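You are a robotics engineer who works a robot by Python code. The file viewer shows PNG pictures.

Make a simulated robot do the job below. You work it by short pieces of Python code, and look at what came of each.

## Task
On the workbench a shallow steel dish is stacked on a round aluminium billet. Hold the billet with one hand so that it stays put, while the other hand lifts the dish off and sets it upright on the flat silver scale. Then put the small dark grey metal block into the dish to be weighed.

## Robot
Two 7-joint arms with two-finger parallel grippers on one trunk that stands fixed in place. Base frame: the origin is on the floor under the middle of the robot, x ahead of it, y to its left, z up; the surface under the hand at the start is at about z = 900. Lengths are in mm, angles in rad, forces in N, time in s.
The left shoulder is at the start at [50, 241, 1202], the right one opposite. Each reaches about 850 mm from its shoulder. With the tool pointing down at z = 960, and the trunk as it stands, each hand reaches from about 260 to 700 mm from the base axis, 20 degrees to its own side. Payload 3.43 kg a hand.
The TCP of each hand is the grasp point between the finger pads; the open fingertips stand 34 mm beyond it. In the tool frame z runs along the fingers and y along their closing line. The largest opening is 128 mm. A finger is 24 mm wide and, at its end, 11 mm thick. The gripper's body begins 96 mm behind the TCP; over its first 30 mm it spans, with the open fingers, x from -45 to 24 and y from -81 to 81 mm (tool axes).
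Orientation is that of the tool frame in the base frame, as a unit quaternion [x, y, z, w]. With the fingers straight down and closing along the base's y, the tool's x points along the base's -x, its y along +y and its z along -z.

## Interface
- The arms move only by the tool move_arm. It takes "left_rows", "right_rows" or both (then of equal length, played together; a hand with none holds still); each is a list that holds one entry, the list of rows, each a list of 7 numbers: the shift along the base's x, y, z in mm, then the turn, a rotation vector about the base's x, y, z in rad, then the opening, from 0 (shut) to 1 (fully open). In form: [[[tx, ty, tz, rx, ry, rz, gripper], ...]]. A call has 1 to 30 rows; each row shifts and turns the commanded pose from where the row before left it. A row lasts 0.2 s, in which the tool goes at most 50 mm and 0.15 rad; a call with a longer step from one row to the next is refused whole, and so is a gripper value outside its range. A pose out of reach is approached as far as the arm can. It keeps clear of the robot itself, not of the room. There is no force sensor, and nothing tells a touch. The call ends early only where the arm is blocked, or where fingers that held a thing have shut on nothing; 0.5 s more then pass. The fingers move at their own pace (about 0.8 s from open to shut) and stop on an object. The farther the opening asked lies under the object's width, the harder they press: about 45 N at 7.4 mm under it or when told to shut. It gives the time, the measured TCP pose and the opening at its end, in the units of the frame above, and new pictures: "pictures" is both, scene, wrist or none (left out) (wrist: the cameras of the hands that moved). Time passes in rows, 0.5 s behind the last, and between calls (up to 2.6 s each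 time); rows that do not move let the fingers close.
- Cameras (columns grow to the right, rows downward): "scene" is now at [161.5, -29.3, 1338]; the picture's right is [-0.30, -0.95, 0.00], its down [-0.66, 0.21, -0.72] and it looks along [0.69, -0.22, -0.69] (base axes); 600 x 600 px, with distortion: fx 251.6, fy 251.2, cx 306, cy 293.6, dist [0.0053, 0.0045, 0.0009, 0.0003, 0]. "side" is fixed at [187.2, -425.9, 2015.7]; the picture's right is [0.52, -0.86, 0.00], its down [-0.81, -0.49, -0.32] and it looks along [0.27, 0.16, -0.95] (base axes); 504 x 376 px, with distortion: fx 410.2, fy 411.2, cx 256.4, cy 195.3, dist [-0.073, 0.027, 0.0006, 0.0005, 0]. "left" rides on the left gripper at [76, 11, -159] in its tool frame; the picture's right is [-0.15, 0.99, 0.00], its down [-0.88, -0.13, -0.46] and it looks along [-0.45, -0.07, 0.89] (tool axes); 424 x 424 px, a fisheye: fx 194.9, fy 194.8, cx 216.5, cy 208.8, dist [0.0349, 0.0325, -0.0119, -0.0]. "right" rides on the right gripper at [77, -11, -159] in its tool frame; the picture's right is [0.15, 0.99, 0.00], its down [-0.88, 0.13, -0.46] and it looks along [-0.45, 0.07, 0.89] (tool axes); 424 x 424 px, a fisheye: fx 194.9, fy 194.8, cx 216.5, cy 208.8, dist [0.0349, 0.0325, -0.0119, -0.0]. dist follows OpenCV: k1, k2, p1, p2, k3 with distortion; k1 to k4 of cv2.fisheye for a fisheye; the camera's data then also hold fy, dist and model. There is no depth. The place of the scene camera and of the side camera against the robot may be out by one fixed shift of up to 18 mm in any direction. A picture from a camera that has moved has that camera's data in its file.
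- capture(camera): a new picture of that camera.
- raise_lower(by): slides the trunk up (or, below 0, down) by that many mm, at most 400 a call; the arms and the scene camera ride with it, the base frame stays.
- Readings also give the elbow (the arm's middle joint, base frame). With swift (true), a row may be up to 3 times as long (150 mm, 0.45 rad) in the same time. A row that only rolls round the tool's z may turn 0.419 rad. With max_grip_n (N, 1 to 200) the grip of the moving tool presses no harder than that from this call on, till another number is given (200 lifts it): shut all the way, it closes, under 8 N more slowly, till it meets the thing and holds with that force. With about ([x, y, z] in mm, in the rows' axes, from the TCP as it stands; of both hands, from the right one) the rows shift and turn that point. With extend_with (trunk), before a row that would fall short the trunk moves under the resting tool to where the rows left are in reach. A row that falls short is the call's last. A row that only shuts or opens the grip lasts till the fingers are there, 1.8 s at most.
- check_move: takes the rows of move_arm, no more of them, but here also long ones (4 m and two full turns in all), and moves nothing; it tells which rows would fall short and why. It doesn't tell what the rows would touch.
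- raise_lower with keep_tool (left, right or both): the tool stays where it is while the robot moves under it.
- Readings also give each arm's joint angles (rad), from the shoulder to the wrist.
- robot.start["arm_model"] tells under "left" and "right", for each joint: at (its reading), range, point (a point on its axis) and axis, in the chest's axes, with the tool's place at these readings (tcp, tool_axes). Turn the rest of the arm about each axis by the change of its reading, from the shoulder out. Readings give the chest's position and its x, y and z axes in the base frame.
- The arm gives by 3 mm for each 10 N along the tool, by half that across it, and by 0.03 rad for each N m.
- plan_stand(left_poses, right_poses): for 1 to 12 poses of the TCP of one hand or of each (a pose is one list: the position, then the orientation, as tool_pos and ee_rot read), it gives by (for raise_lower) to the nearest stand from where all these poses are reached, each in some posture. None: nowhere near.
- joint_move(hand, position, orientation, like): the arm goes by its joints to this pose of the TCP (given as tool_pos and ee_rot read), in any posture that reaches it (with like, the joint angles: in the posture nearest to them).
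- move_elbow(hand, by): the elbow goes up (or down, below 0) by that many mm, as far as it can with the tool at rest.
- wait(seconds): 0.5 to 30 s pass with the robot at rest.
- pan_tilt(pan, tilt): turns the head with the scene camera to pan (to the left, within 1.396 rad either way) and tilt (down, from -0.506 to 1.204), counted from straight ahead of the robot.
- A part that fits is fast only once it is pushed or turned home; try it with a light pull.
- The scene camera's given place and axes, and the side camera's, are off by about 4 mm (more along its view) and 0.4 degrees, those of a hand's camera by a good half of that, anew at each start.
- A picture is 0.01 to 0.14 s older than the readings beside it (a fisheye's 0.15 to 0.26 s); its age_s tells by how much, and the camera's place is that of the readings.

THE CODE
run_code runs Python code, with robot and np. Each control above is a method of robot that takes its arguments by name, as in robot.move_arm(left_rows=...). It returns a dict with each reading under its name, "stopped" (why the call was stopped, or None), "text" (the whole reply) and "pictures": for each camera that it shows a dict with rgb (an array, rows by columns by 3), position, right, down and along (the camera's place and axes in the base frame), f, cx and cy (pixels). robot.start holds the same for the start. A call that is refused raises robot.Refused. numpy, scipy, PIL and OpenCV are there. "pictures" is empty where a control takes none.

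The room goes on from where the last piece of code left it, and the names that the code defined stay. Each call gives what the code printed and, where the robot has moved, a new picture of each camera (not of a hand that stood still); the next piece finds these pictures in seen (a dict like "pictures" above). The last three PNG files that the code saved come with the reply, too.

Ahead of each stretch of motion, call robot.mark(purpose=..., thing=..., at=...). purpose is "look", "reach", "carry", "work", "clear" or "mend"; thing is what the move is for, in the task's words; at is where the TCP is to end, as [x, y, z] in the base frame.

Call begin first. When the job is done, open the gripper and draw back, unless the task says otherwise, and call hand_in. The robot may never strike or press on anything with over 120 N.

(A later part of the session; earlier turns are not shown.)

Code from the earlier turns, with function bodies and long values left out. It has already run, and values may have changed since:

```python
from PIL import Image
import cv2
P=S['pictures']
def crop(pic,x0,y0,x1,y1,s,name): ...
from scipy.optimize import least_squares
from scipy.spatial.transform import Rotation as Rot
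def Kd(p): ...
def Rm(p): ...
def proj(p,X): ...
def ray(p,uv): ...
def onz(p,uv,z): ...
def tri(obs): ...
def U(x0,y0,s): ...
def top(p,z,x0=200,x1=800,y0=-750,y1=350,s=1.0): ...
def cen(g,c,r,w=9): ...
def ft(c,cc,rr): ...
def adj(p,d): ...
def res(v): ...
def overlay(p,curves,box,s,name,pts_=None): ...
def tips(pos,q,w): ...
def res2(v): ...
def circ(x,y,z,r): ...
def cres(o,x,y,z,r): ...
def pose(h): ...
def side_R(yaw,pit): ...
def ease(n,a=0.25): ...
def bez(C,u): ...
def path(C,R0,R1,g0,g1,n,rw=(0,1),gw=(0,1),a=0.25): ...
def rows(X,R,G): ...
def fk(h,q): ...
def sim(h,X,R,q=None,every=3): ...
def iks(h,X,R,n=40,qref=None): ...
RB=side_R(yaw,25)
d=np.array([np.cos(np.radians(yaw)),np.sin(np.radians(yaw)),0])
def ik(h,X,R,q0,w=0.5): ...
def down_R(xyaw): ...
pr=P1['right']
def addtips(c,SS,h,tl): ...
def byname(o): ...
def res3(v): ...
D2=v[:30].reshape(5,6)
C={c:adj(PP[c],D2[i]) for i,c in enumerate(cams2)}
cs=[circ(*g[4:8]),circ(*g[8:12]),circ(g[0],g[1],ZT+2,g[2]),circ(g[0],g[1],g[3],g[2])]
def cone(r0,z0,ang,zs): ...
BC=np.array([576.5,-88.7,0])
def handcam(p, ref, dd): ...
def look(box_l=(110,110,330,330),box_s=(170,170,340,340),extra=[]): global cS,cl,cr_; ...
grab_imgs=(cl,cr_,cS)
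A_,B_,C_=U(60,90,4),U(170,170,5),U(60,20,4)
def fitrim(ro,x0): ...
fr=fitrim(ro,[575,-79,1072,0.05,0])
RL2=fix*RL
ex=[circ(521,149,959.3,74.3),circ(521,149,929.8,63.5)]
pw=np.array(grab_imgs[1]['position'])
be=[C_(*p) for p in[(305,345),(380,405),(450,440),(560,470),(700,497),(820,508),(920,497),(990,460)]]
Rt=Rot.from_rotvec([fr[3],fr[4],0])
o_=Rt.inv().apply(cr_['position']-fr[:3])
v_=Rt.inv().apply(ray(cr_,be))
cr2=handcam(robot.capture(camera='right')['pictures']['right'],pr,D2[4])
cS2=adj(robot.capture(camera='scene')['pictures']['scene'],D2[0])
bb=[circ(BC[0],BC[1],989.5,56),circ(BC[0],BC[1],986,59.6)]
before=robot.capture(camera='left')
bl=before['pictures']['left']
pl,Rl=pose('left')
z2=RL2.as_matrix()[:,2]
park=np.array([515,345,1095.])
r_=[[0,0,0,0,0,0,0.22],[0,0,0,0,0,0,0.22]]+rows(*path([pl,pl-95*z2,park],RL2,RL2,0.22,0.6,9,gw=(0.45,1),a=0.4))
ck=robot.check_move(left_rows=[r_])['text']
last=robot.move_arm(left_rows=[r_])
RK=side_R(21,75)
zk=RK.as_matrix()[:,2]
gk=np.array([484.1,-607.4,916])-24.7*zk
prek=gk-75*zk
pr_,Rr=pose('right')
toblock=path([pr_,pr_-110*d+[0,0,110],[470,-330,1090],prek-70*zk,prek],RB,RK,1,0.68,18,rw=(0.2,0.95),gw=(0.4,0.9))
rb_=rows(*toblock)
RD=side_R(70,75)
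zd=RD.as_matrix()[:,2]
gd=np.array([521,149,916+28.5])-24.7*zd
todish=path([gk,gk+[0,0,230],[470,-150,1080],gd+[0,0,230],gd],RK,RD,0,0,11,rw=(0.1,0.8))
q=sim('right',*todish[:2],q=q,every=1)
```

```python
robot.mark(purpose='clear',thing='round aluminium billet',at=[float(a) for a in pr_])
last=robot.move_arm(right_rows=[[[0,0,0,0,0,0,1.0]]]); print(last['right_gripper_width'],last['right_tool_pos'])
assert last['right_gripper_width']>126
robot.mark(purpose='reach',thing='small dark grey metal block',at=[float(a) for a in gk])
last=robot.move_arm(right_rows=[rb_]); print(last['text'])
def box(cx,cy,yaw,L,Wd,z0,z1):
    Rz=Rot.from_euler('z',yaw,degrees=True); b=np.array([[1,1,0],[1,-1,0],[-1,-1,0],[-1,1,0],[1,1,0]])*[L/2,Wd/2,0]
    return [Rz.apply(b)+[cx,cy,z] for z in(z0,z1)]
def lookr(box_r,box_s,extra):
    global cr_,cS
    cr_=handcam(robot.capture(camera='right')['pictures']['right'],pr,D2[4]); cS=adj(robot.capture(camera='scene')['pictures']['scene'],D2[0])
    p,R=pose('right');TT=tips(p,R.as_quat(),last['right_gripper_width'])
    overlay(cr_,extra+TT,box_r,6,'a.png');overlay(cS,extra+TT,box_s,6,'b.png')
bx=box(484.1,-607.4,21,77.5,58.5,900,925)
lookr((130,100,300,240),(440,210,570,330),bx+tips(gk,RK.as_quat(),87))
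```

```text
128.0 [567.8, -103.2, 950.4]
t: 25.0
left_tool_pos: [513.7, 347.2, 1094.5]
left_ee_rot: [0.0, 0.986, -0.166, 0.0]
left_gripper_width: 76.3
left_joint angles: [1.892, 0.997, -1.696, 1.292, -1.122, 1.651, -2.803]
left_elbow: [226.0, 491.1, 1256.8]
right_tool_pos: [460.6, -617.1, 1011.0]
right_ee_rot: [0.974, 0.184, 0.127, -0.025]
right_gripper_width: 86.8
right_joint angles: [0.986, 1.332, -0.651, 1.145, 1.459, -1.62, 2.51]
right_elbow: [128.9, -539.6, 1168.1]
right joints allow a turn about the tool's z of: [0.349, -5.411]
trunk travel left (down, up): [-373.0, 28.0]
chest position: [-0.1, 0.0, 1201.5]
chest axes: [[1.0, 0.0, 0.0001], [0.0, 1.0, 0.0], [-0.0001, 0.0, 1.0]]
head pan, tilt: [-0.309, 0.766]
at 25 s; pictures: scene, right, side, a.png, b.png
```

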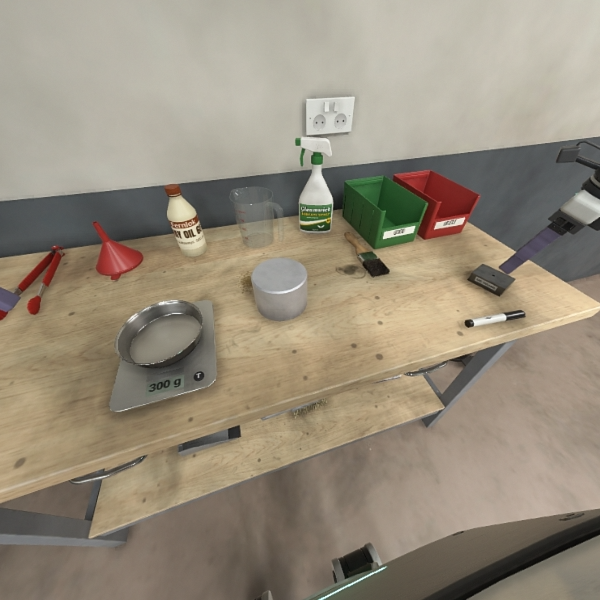

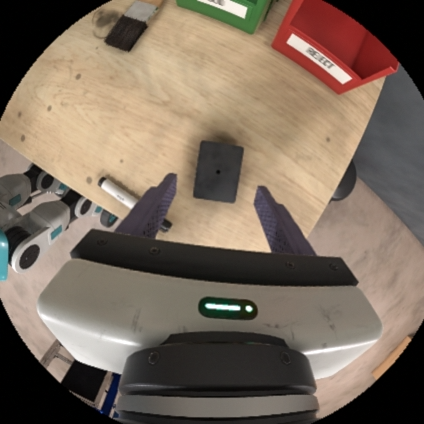

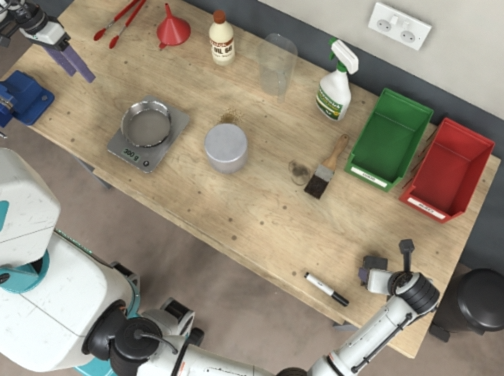

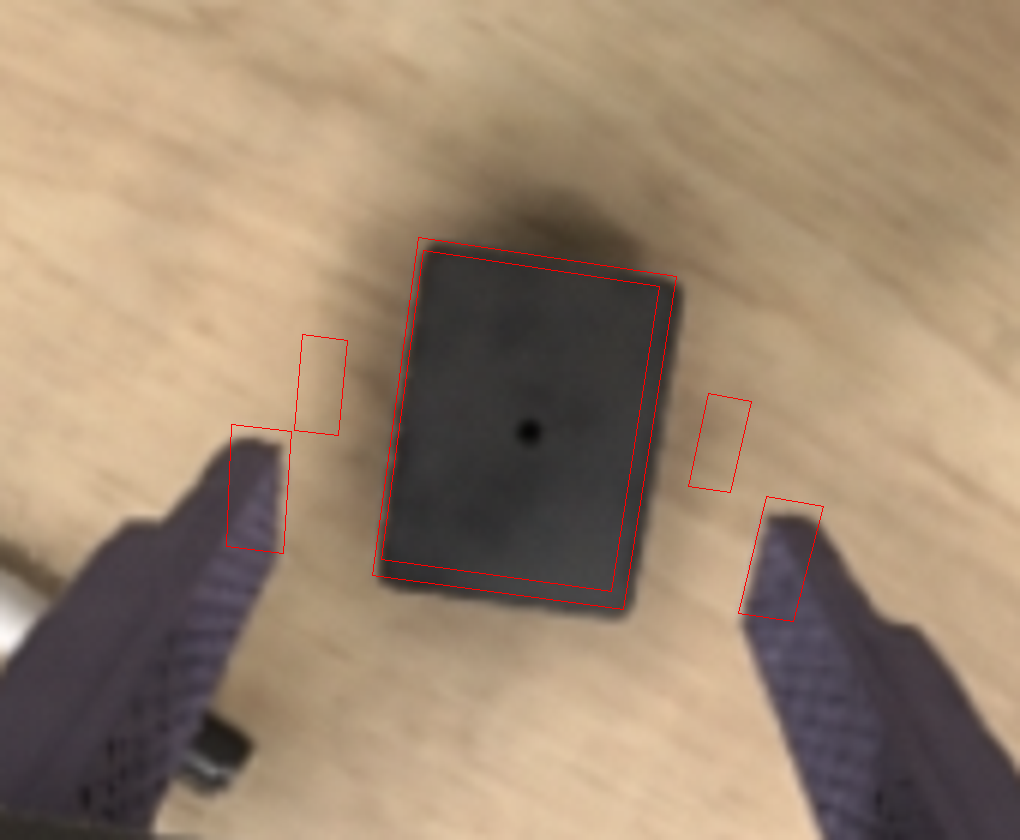

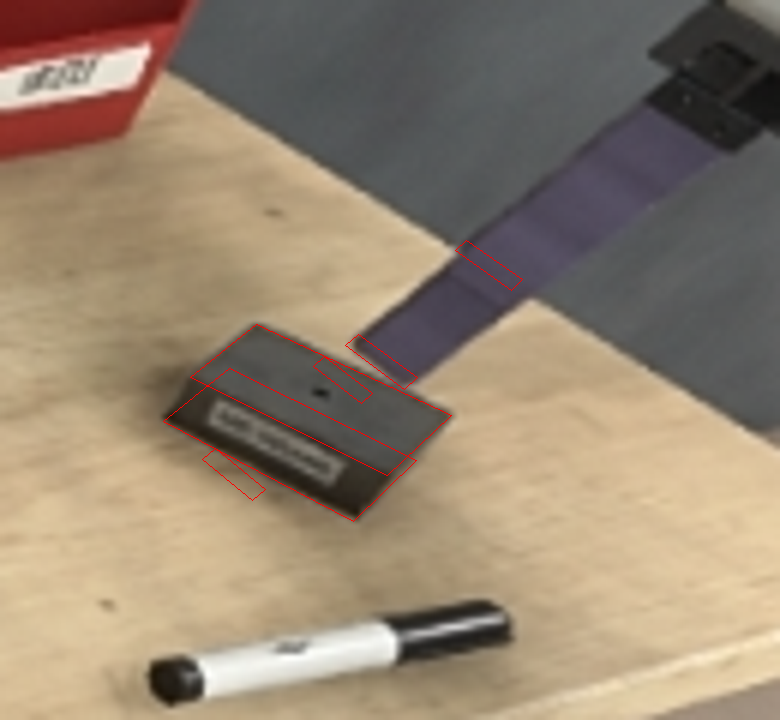

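```python
pr_,Rr=pose('right'); gk=np.array([483.8,-608,916.5])-24.7*zk
robot.mark(purpose='reach',thing='small dark grey metal block',at=[float(a) for a in gk])
r_=rows(*path([pr_,gk],RK,RK,0.68,0.68,6,a=0.5))+[[0,0,0,0,0,0,0.68],[0,0,0,0,0,0,0.0]]
last=robot.move_arm(right_rows=[r_],max_grip_n=50); print(last['text'])
lookr((130,110,300,260),(440,210,570,330),bx)
hole_gk=None
```

```text
rows 6 max step 18.3 0.0
t: 27.8
left_tool_pos: [513.8, 347.1, 1094.5]
left_ee_rot: [0.0, 0.986, -0.166, 0.0]
left_gripper_width: 76.3
left_joint angles: [1.89, 0.998, -1.698, 1.293, -1.122, 1.649, -2.803]
left_elbow: [225.9, 490.9, 1259.1]
right_tool_pos: [478.8, -607.3, 939.3]
right_ee_rot: [0.975, 0.183, 0.127, -0.023]
right_gripper_width: 60.0
right_joint angles: [0.873, 1.285, -0.719, 1.119, 1.482, -1.435, 2.51]
right_elbow: [133.0, -535.7, 1148.6]
right joints allow a turn about the tool's z of: [0.349, -5.411]
trunk travel left (down, up): [-373.0, 28.0]
chest position: [0.6, 0.0, 1202.8]
chest axes: [[1.0, 0.0, 0.0], [0.0, 1.0, 0.0], [0.0, 0.0, 1.0]]
head pan, tilt: [-0.309, 0.766]
at 28 s; pictures: scene, right, side, a.png, b.png
```

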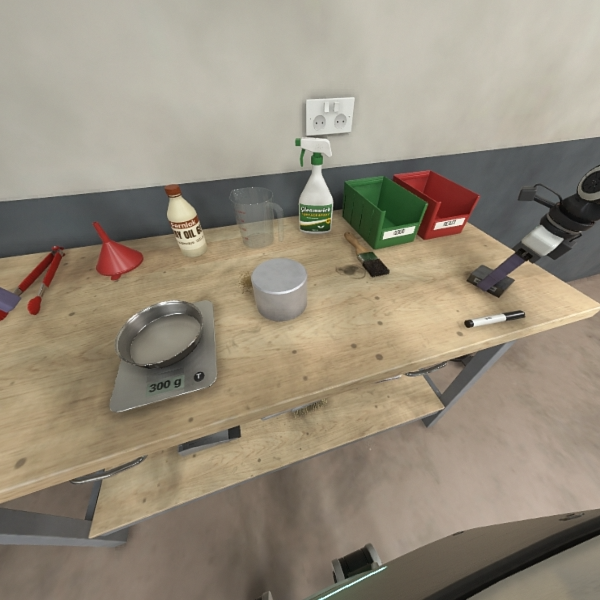

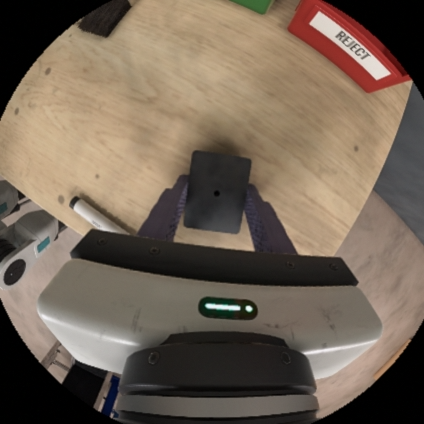

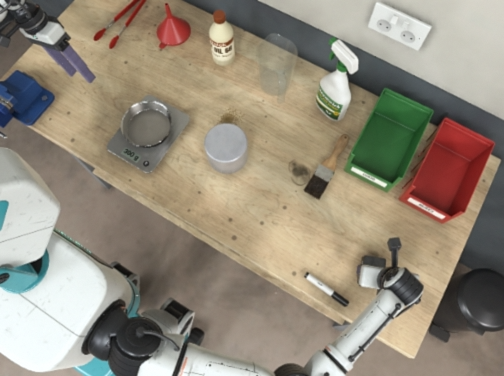

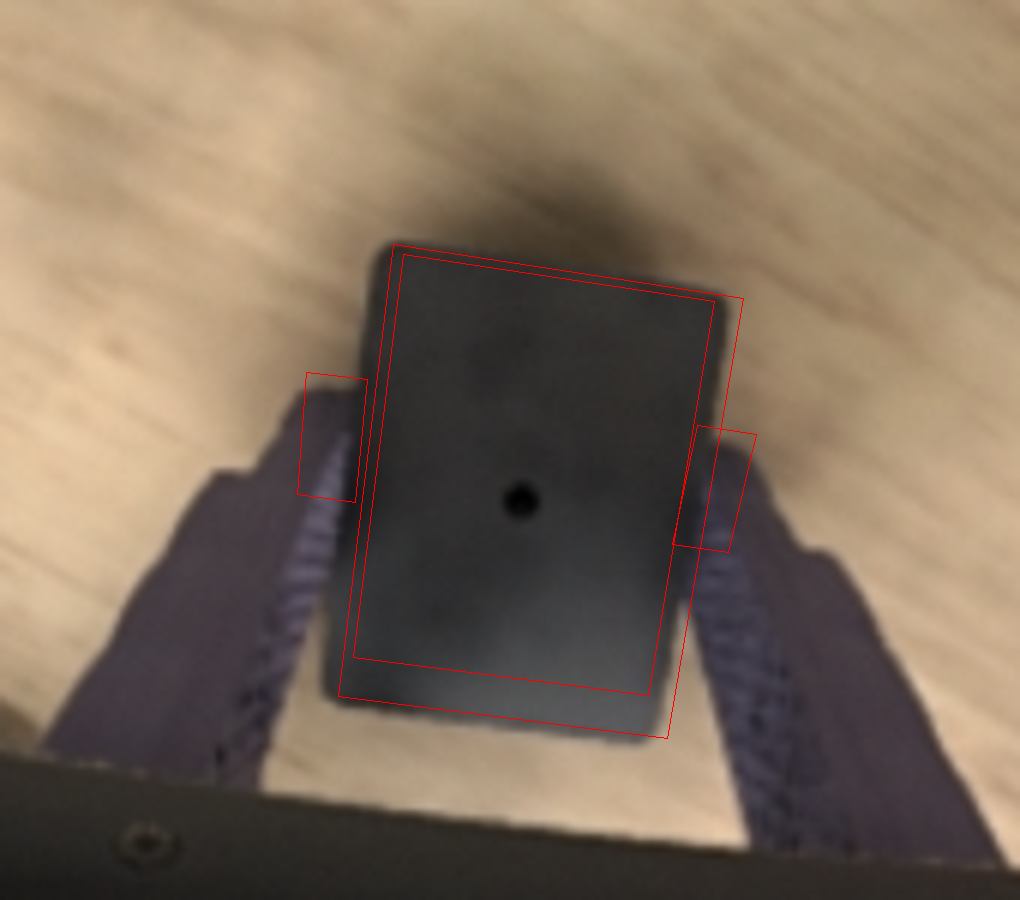

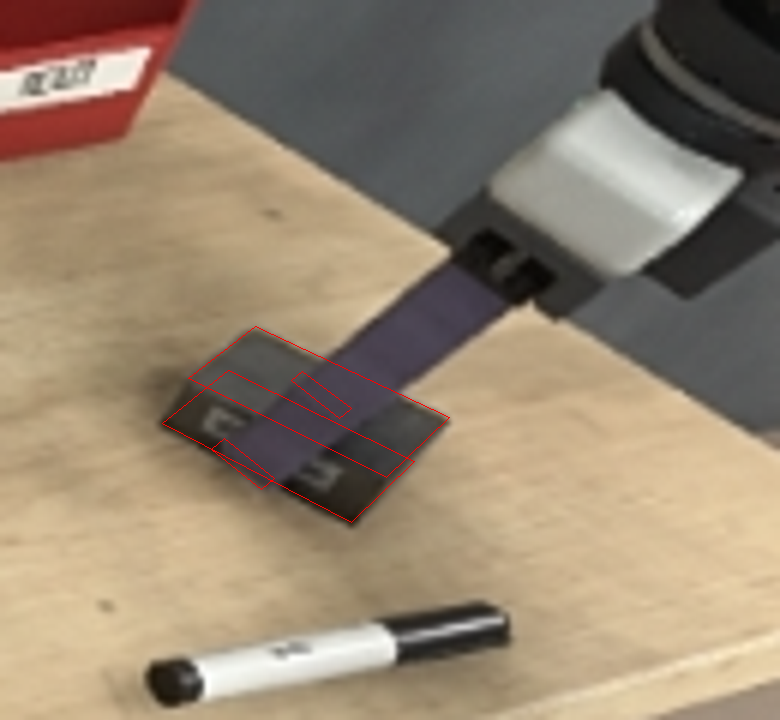

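```python
grabK=last; imgK=cr_
cl=handcam(robot.capture(camera='left')['pictures']['left'],P['left'],D2[2]); cD=adj(robot.capture(camera='side')['pictures']['side'],D2[1])
ex=[circ(520,150,959,74.3),circ(520,150,929.5,63.5)]
overlay(cS,ex,(100,280,230,420),6,'a.png');overlay(cD,ex,(95,85,200,185),8,'b.png');overlay(cl,ex,(100,100,220,220),7,'c.png')
pr_,Rr=pose('right')
RD=side_R(100,75); zd=RD.as_matrix()[:,2]; gd=np.array([520,150,915.4+28.5])-24.7*zd; above=gd+[0,0,45]
todish=path([pr_,pr_+[0,0,210],[470,-170,1060],above+[0,-10,150],above],RK,RD,0,0,26,rw=(0.06,0.8),a=0.28)
rd_=rows(*todish); print(robot.check_move(right_rows=[rd_+[[0,0,-48,0,0,0,0]]])['text'])
q=sim('right',*todish[:2],every=2)
```

```text
rows 26 max step 41.5 0.09
every row is in reach
0 [ 479. -607.  939.] [ 0.87  1.28 -0.72  1.12  1.48 -1.43  2.52] err 0.0 elbow [ 137. -535. 1150.]
2 [ 479. -606.  957.] [ 0.91  1.29 -0.71  1.13  1.47 -1.48  2.53] err 0.0 elbow [ 137. -535. 1154.]
4 [ 479. -587. 1002.] [ 0.99  1.3  -0.69  1.21  1.46 -1.59  2.57] err 0.0 elbow [ 139. -536. 1164.]
6 [ 479. -530. 1045.] [ 1.07  1.28 -0.67  1.36  1.48 -1.72  2.59] err 0.0 elbow [ 146. -535. 1168.]
8 [ 480. -451. 1071.] [ 1.13  1.21 -0.67  1.53  1.52 -1.81  2.65] err 0.0 elbow [ 167. -527. 1165.]
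10 [ 482. -370. 1085.] [ 1.2   1.08 -0.69  1.64  1.54 -1.88  2.71] err 0.0 elbow [ 202. -509. 1160.]
12 [ 485. -287. 1093.] [ 1.26  0.91 -0.74  1.69  1.54 -1.92  2.75] err 0.0 elbow [ 246. -478. 1156.]
14 [ 489. -204. 1098.] [ 1.32  0.71 -0.81  1.67  1.53 -1.94  2.76] err 0.0 elbow [ 290. -433. 1157.]
16 [ 494. -122. 1100.] [ 1.38  0.5  -0.88  1.58  1.51 -1.93  2.71] err 0.1 elbow [ 327. -376. 1163.]
18 [ 501.  -39. 1099.] [ 1.44  0.27 -0.95  1.4   1.48 -1.9   2.59] err 0.1 elbow [ 352. -310. 1175.]
20 [ 509.   43. 1091.] [ 1.49  0.04 -1.01  1.16  1.43 -1.84  2.48] err 0.1 elbow [ 361. -238. 1189.]
22 [ 517.  111. 1068.] [ 1.52 -0.16 -1.07  0.9   1.38 -1.74  2.42] err 0.1 elbow [ 354. -174. 1197.]
24 [ 521.  141. 1030.] [ 1.49 -0.26 -1.11  0.76  1.34 -1.65  2.37] err 0.0 elbow [ 345. -145. 1187.]
26 [ 521.  144. 1013.] [ 1.46 -0.26 -1.12  0.76  1.33 -1.62  2.37] err 0.0 elbow [ 344. -143. 1178.]
at 28 s; pictures: scene, side, a.png, b.png, c.png
```

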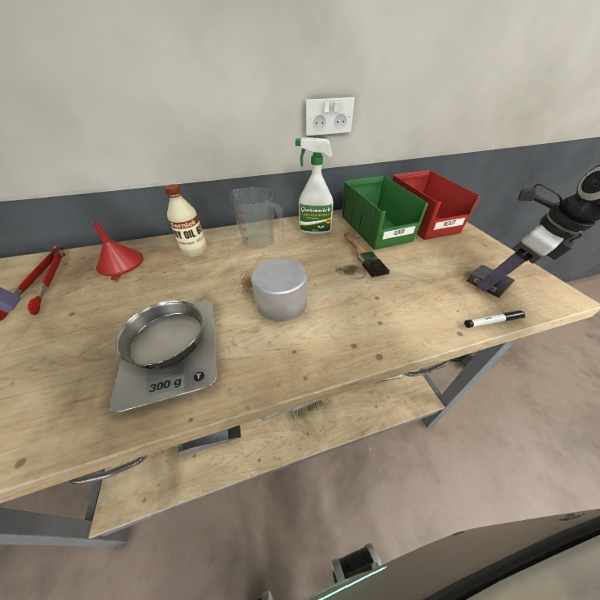

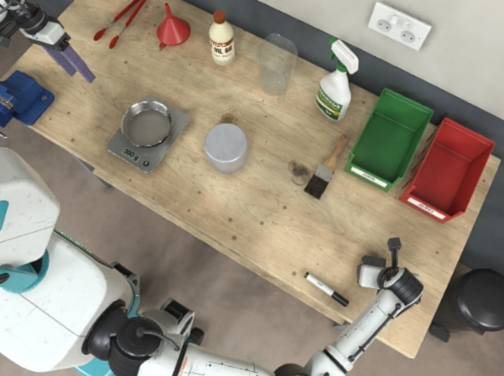

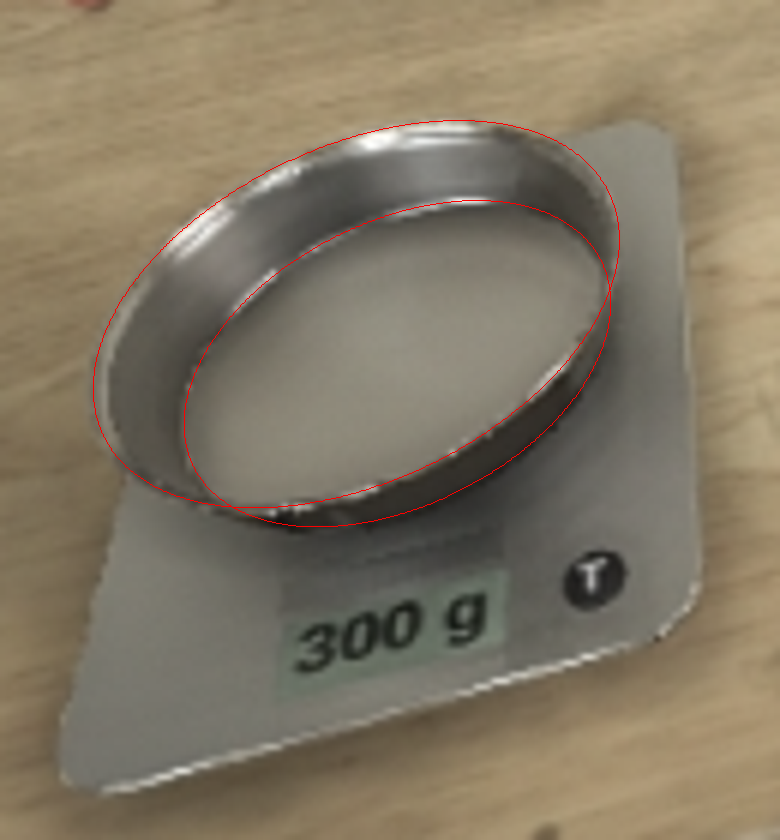

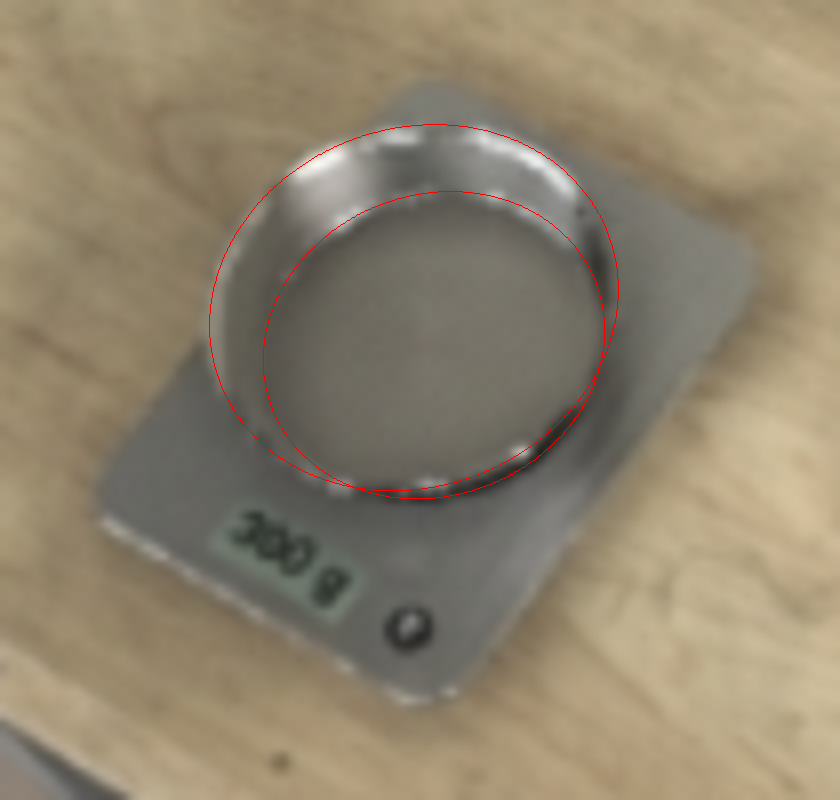

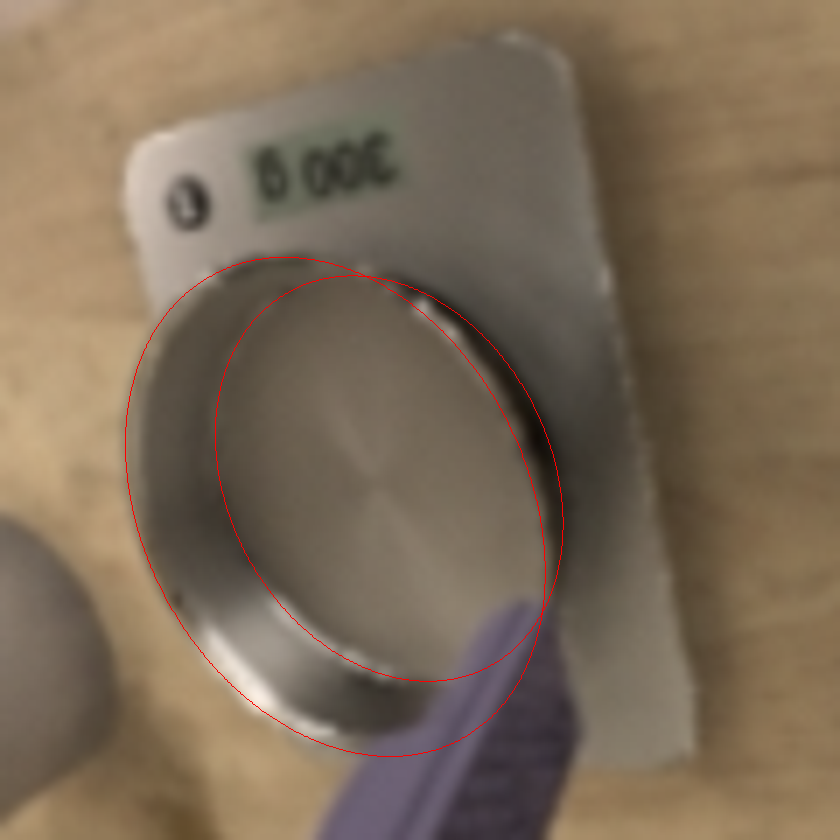

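```python
robot.mark(purpose='carry',thing='small dark grey metal block',at=[float(a) for a in gd])
last=robot.move_arm(right_rows=[rd_]); print(last['text'])
lookr((120,90,310,260),(100,260,240,410),ex+box(520,150,100,77.5,60,973.5,998.5))
cl=handcam(robot.capture(camera='left')['pictures']['left'],P['left'],D2[2]);overlay(cl,ex+box(520,150,100,77.5,60,973.5,998.5),(80,100,210,230),7,'c.png')
```

```text
t: 29.8
left_tool_pos: [513.9, 347.0, 1094.4]
left_ee_rot: [0.0, 0.986, -0.166, 0.0]
left_gripper_width: 76.3
left_joint angles: [1.892, 0.997, -1.696, 1.292, -1.122, 1.651, -2.803]
left_elbow: [227.4, 490.7, 1258.7]
right_tool_pos: [481.4, -449.5, 1073.8]
right_ee_rot: [0.925, 0.359, 0.119, -0.048]
right_gripper_width: 0.0
right_joint angles: [1.159, 1.201, -0.691, 1.513, 1.517, -1.827, 2.649]
right_elbow: [169.7, -527.8, 1167.7]
right joints allow a turn about the tool's z of: [0.349, -5.585]
trunk travel left (down, up): [-374.0, 28.0]
chest position: [-0.4, 0.2, 1202.5]
chest axes: [[1.0, -0.0001, -0.0001], [0.0001, 1.0, 0.0], [0.0001, 0.0, 1.0]]
head pan, tilt: [-0.309, 0.766]
stopped in row 9 (right hand): the held thing left the tool; the commanded pose is now the measured one
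at 30 s; pictures: scene, right, side, a.png, b.png, c.png
```

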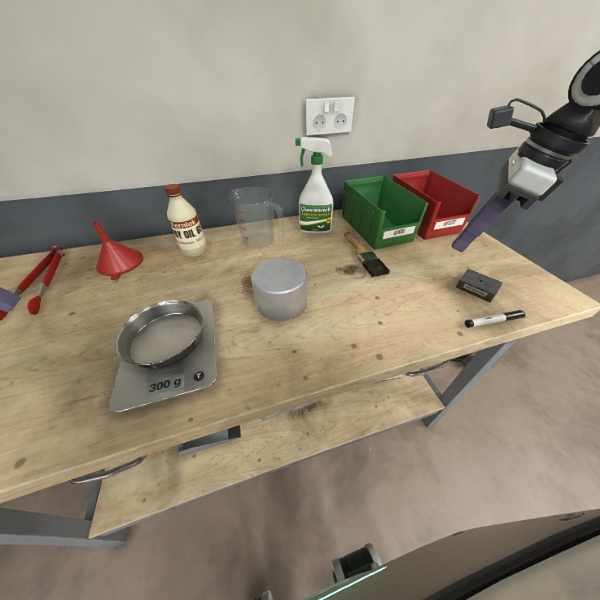

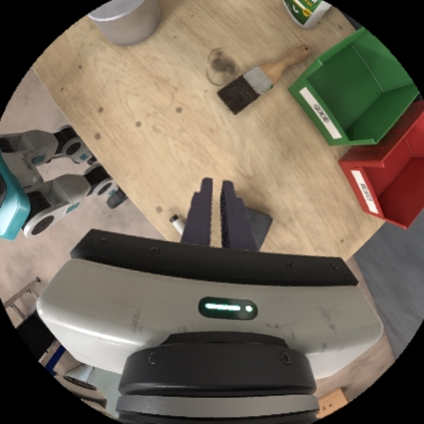

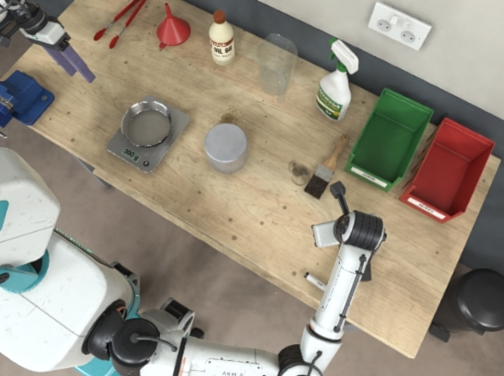

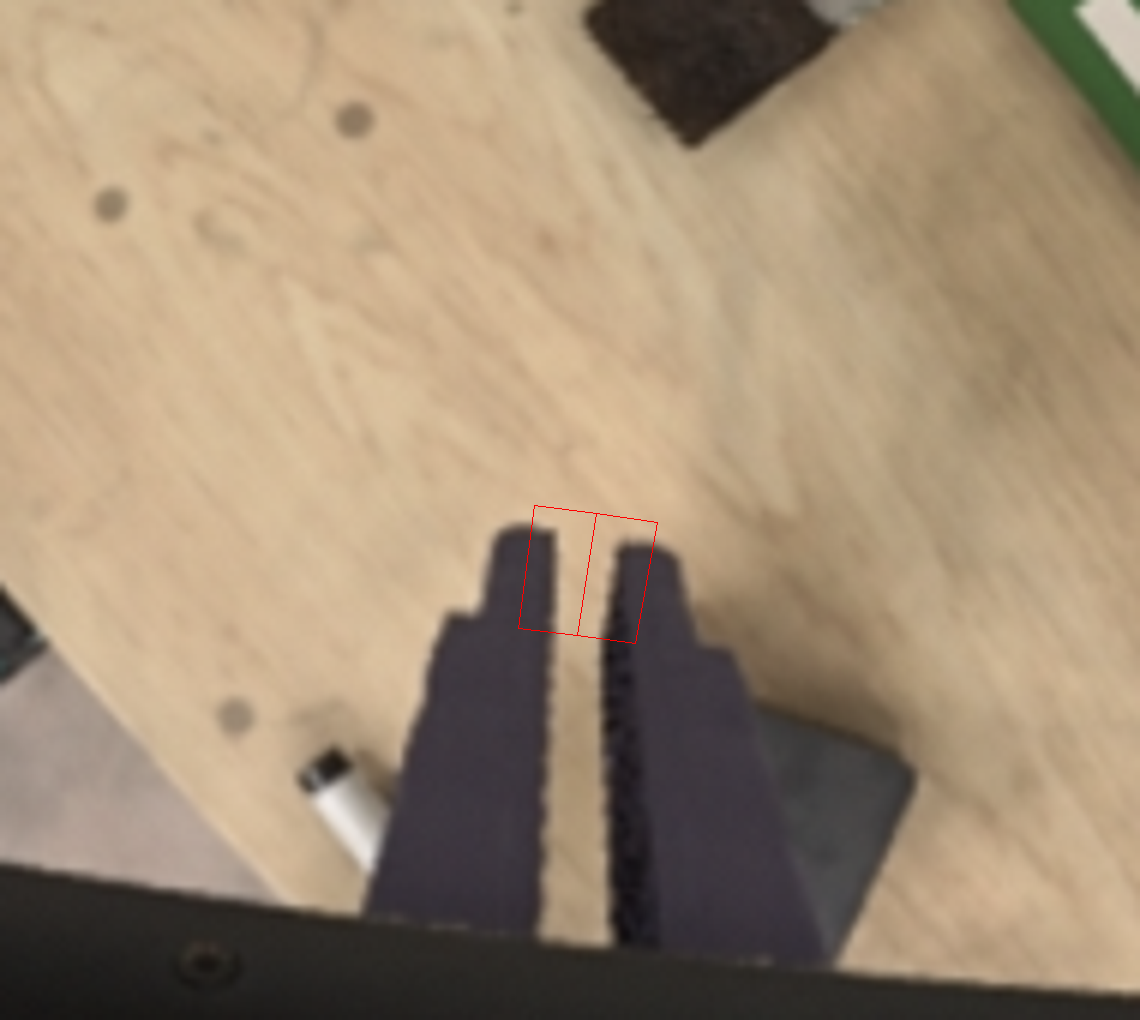

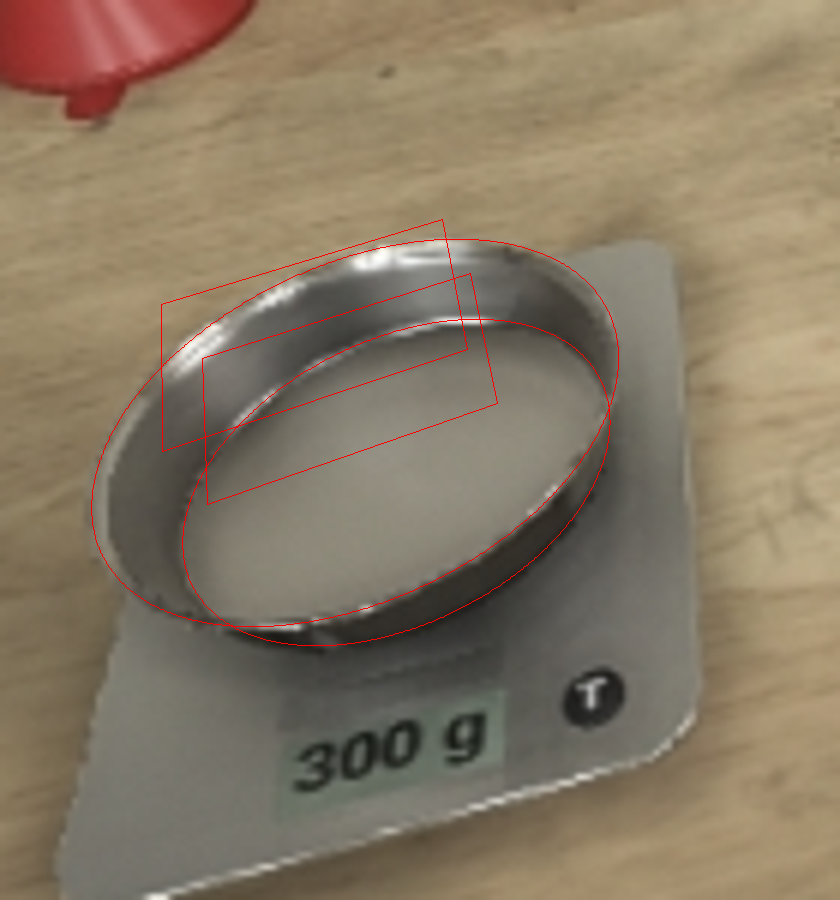

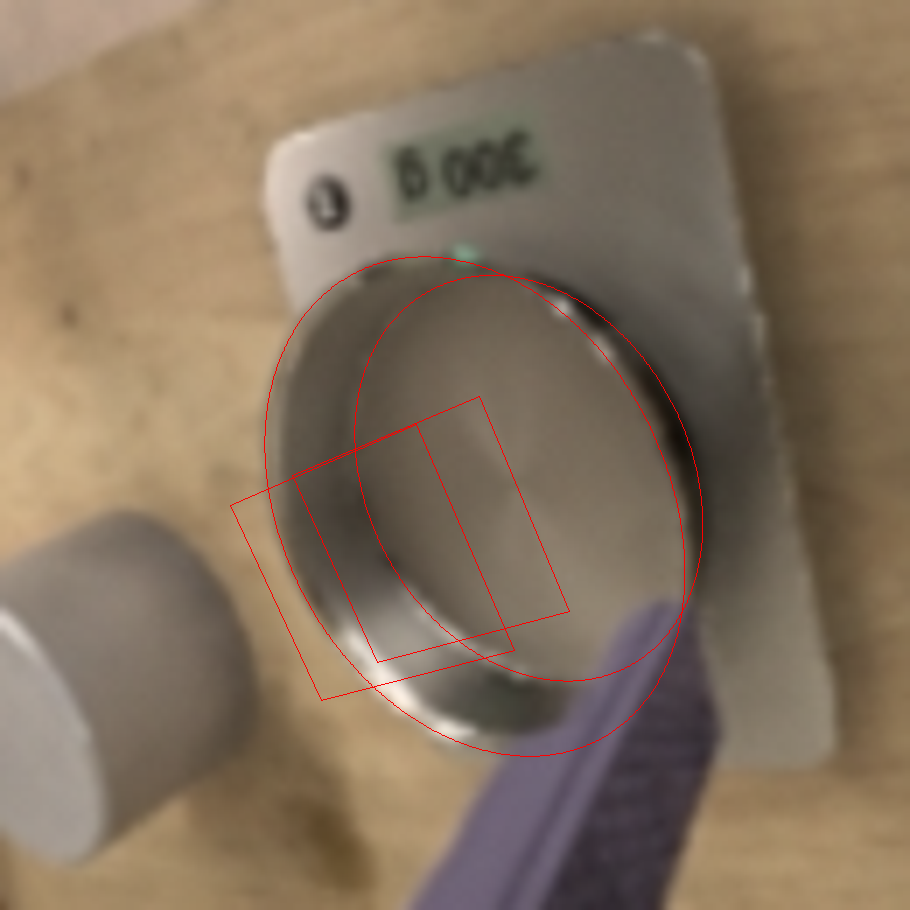

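```python
def avgcap(c,n=8):
    ims=[robot.capture(camera=c)['pictures'][c] for _ in range(n)]
    p=dict(ims[-1]); p['rgb']=np.mean([i['rgb'].astype(float) for i in ims],0); return p
cS=adj(avgcap('scene'),D2[0]); cD=adj(avgcap('side',3),D2[1]); cr_=handcam(avgcap('right',3),pr,D2[4])
crop(cS,445,255,535,335,12,'a.png');crop(cD,290,220,400,310,9,'b.png');crop(cr_,160,170,290,260,8,'c.png')
```

```text
at 30 s; pictures: a.png, b.png, c.png
```

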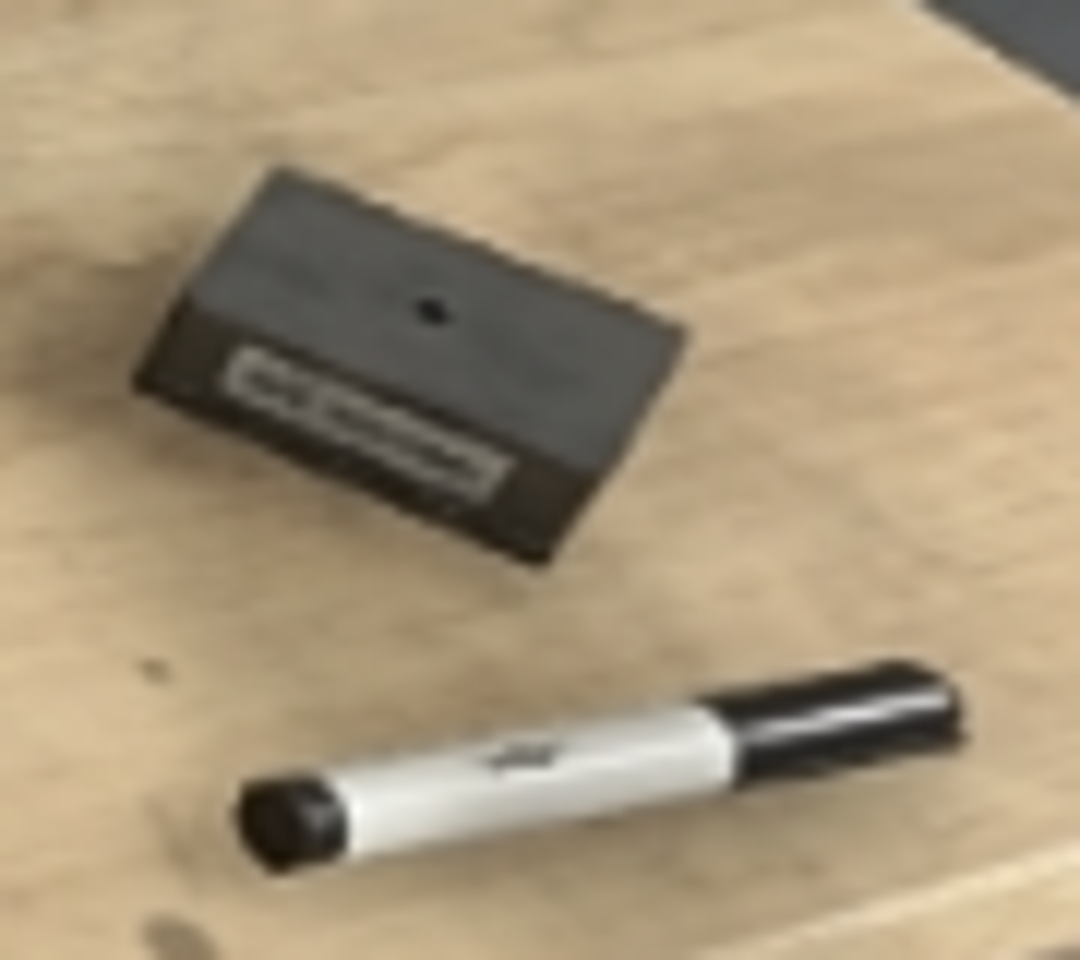

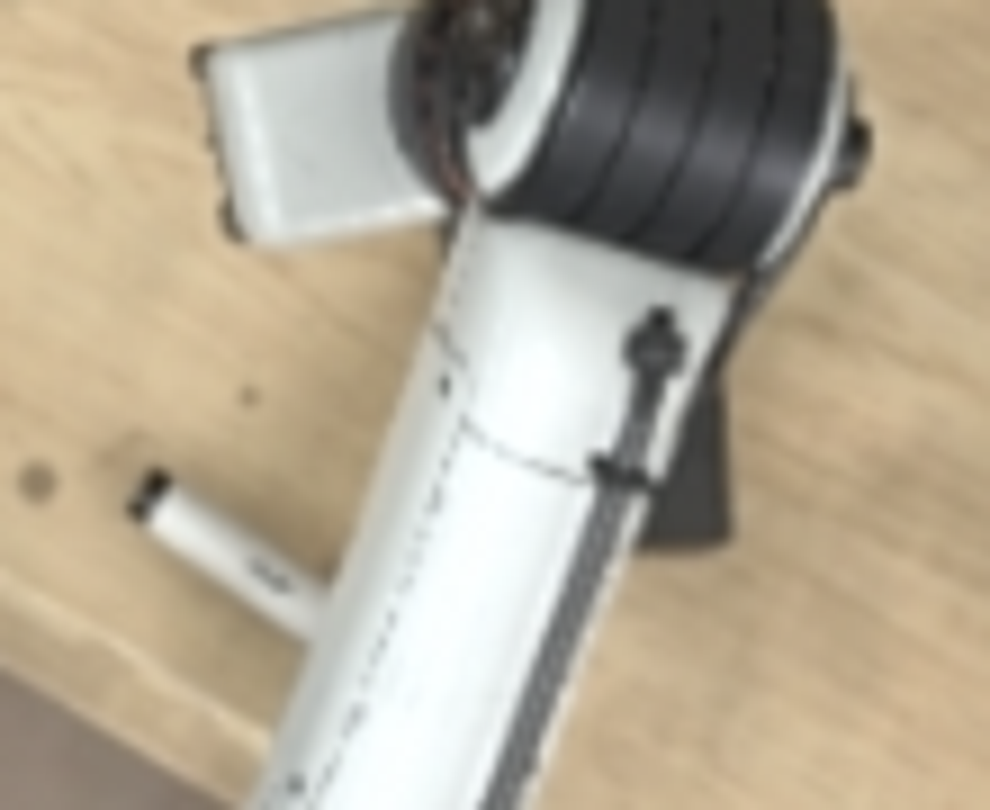

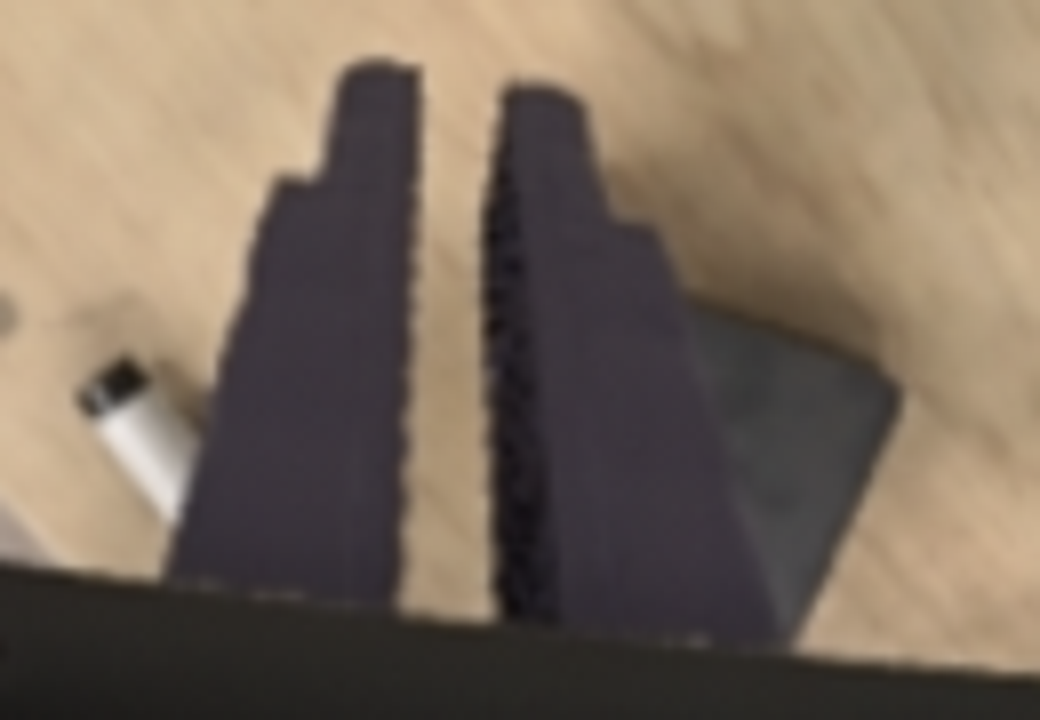

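```python
u=U(445,255,12);ud=U(290,220,9);ur=U(160,170,8)
ob=[(cS,u(278,164),(1,-1,1)),(cS,u(692,328),(-1,-1,1)),(cS,u(186,292),(1,1,1)),(cS,u(598,472),(-1,1,1)),(cS,u(130,386),(1,1,0)),(cS,u(546,572),(-1,1,0)),(cS,u(431,311),(0,0,1)),(cD,ud(734,546),(-1,-1,1)),(cr_,ur(907,386),(1,-1,1))]
def fb(v):
    Rz=Rot.from_euler('z',v[2],degrees=True)
    return np.concatenate([proj(p,Rz.apply(np.array(s)*[v[3]/2,v[4]/2,v[5]])+[v[0],v[1],v[6]])[0]-uv for p,uv,s in ob]+[[(v[6]-900)/2]])
s=least_squares(fb,[470,-560,28,78,60,26,900]);print(s.x,s.fun);BK=s.x
def face(p,v):
    Rz=Rot.from_euler('z',v[2],degrees=True); a,b=np.meshgrid(np.linspace(42,-42,1000),np.linspace(29,-3,380))
    X=Rz.apply(np.c_[a.ravel(),np.full(a.size,v[4]/2),b.ravel()])+[v[0],v[1],v[6]]
    uv=proj(p,X).astype('float32').reshape(a.shape+(2,)); im=cv2.remap(p['rgb'].astype('float32'),uv[...,0],uv[...,1],cv2.INTER_LANCZOS4)
    return np.clip((im-40)*2.4,0,255).astype('uint8')
Image.fromarray(np.vstack([face(cS,BK),face(C['scene'],[484.1,-607.4,21,77.5,58.5,25,901])])).save('a.png')
```

```text
[ 476.25 -562.34   31.03   78.25   55.2    26.52  900.43] [-0.5   0.31 -0.51  0.15 -0.18  0.19  1.21  0.09 -0.03  0.31 -0.39 -0.24
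  0.14  0.08 -0.9  -0.46  0.92  0.62  0.22]
at 30 s; pictures: a.png
```

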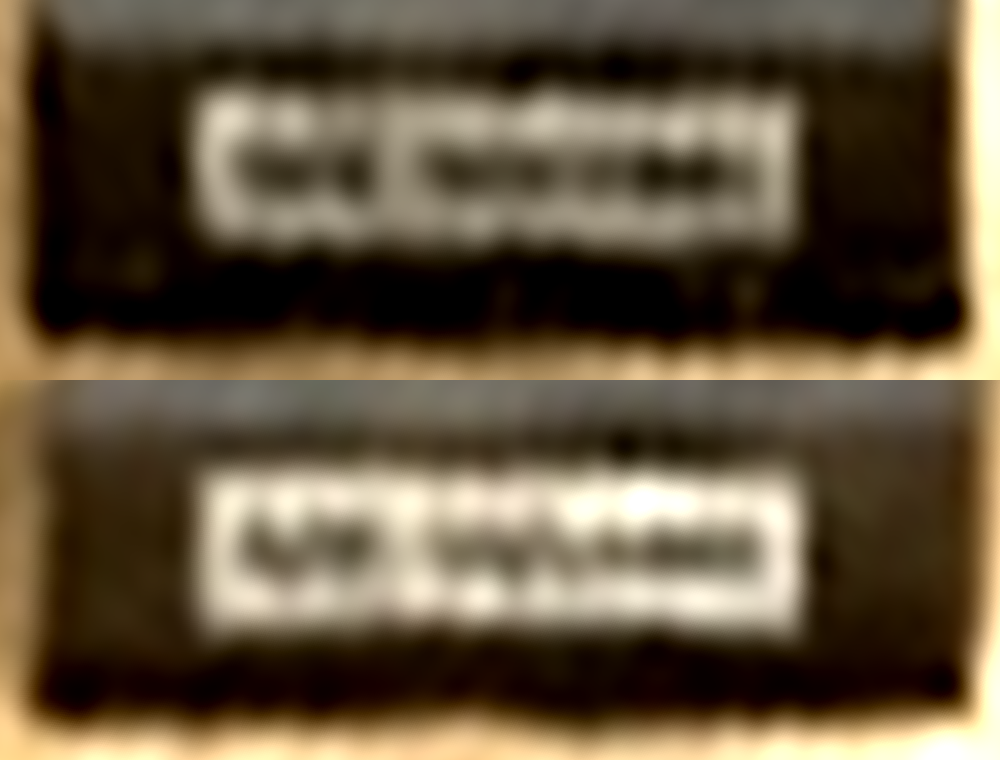

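```python
pr_,Rr=pose('right'); RK=side_R(31,75); zk=RK.as_matrix()[:,2]; gk=np.array([476.2,-562.3,915.5])-23.3*zk; prek=gk-50*zk
robot.mark(purpose='mend',thing='small dark grey metal block',at=[float(a) for a in gk])
last=robot.move_arm(right_rows=[rows(*path([pr_,prek-60*zk,prek],Rr,RK,0.1,0.66,9,gw=(0,0.5),rw=(0,0.9),a=0.4))],max_grip_n=200); print(last['text'])
bx=box(476.2,-562.3,31,78,58.5,900,926.5)
lookr((130,100,300,250),(430,210,560,330),bx+tips(gk,RK.as_quat(),84))
```

```text
rows 9 max step 26.0 0.035
t: 32.1
left_tool_pos: [513.9, 347.1, 1094.4]
left_ee_rot: [0.0, 0.986, -0.166, 0.0]
left_gripper_width: 76.3
left_joint angles: [1.89, 0.997, -1.696, 1.292, -1.122, 1.651, -2.803]
left_elbow: [227.4, 490.7, 1258.7]
right_tool_pos: [459.9, -572.6, 985.1]
right_ee_rot: [0.955, 0.267, 0.126, -0.036]
right_gripper_width: 84.4
right_joint angles: [0.892, 1.375, -0.696, 1.3, 1.564, -1.531, 2.461]
right_elbow: [116.2, -543.6, 1168.7]
right joints allow a turn about the tool's z of: [0.524, -5.411]
trunk travel left (down, up): [-374.0, 28.0]
chest position: [-0.4, 0.2, 1202.5]
chest axes: [[1.0, 0.0, -0.0001], [0.0, 1.0, 0.0], [0.0001, 0.0, 1.0]]
head pan, tilt: [-0.309, 0.766]
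at 32 s; pictures: scene, right, side, a.png, b.png
```

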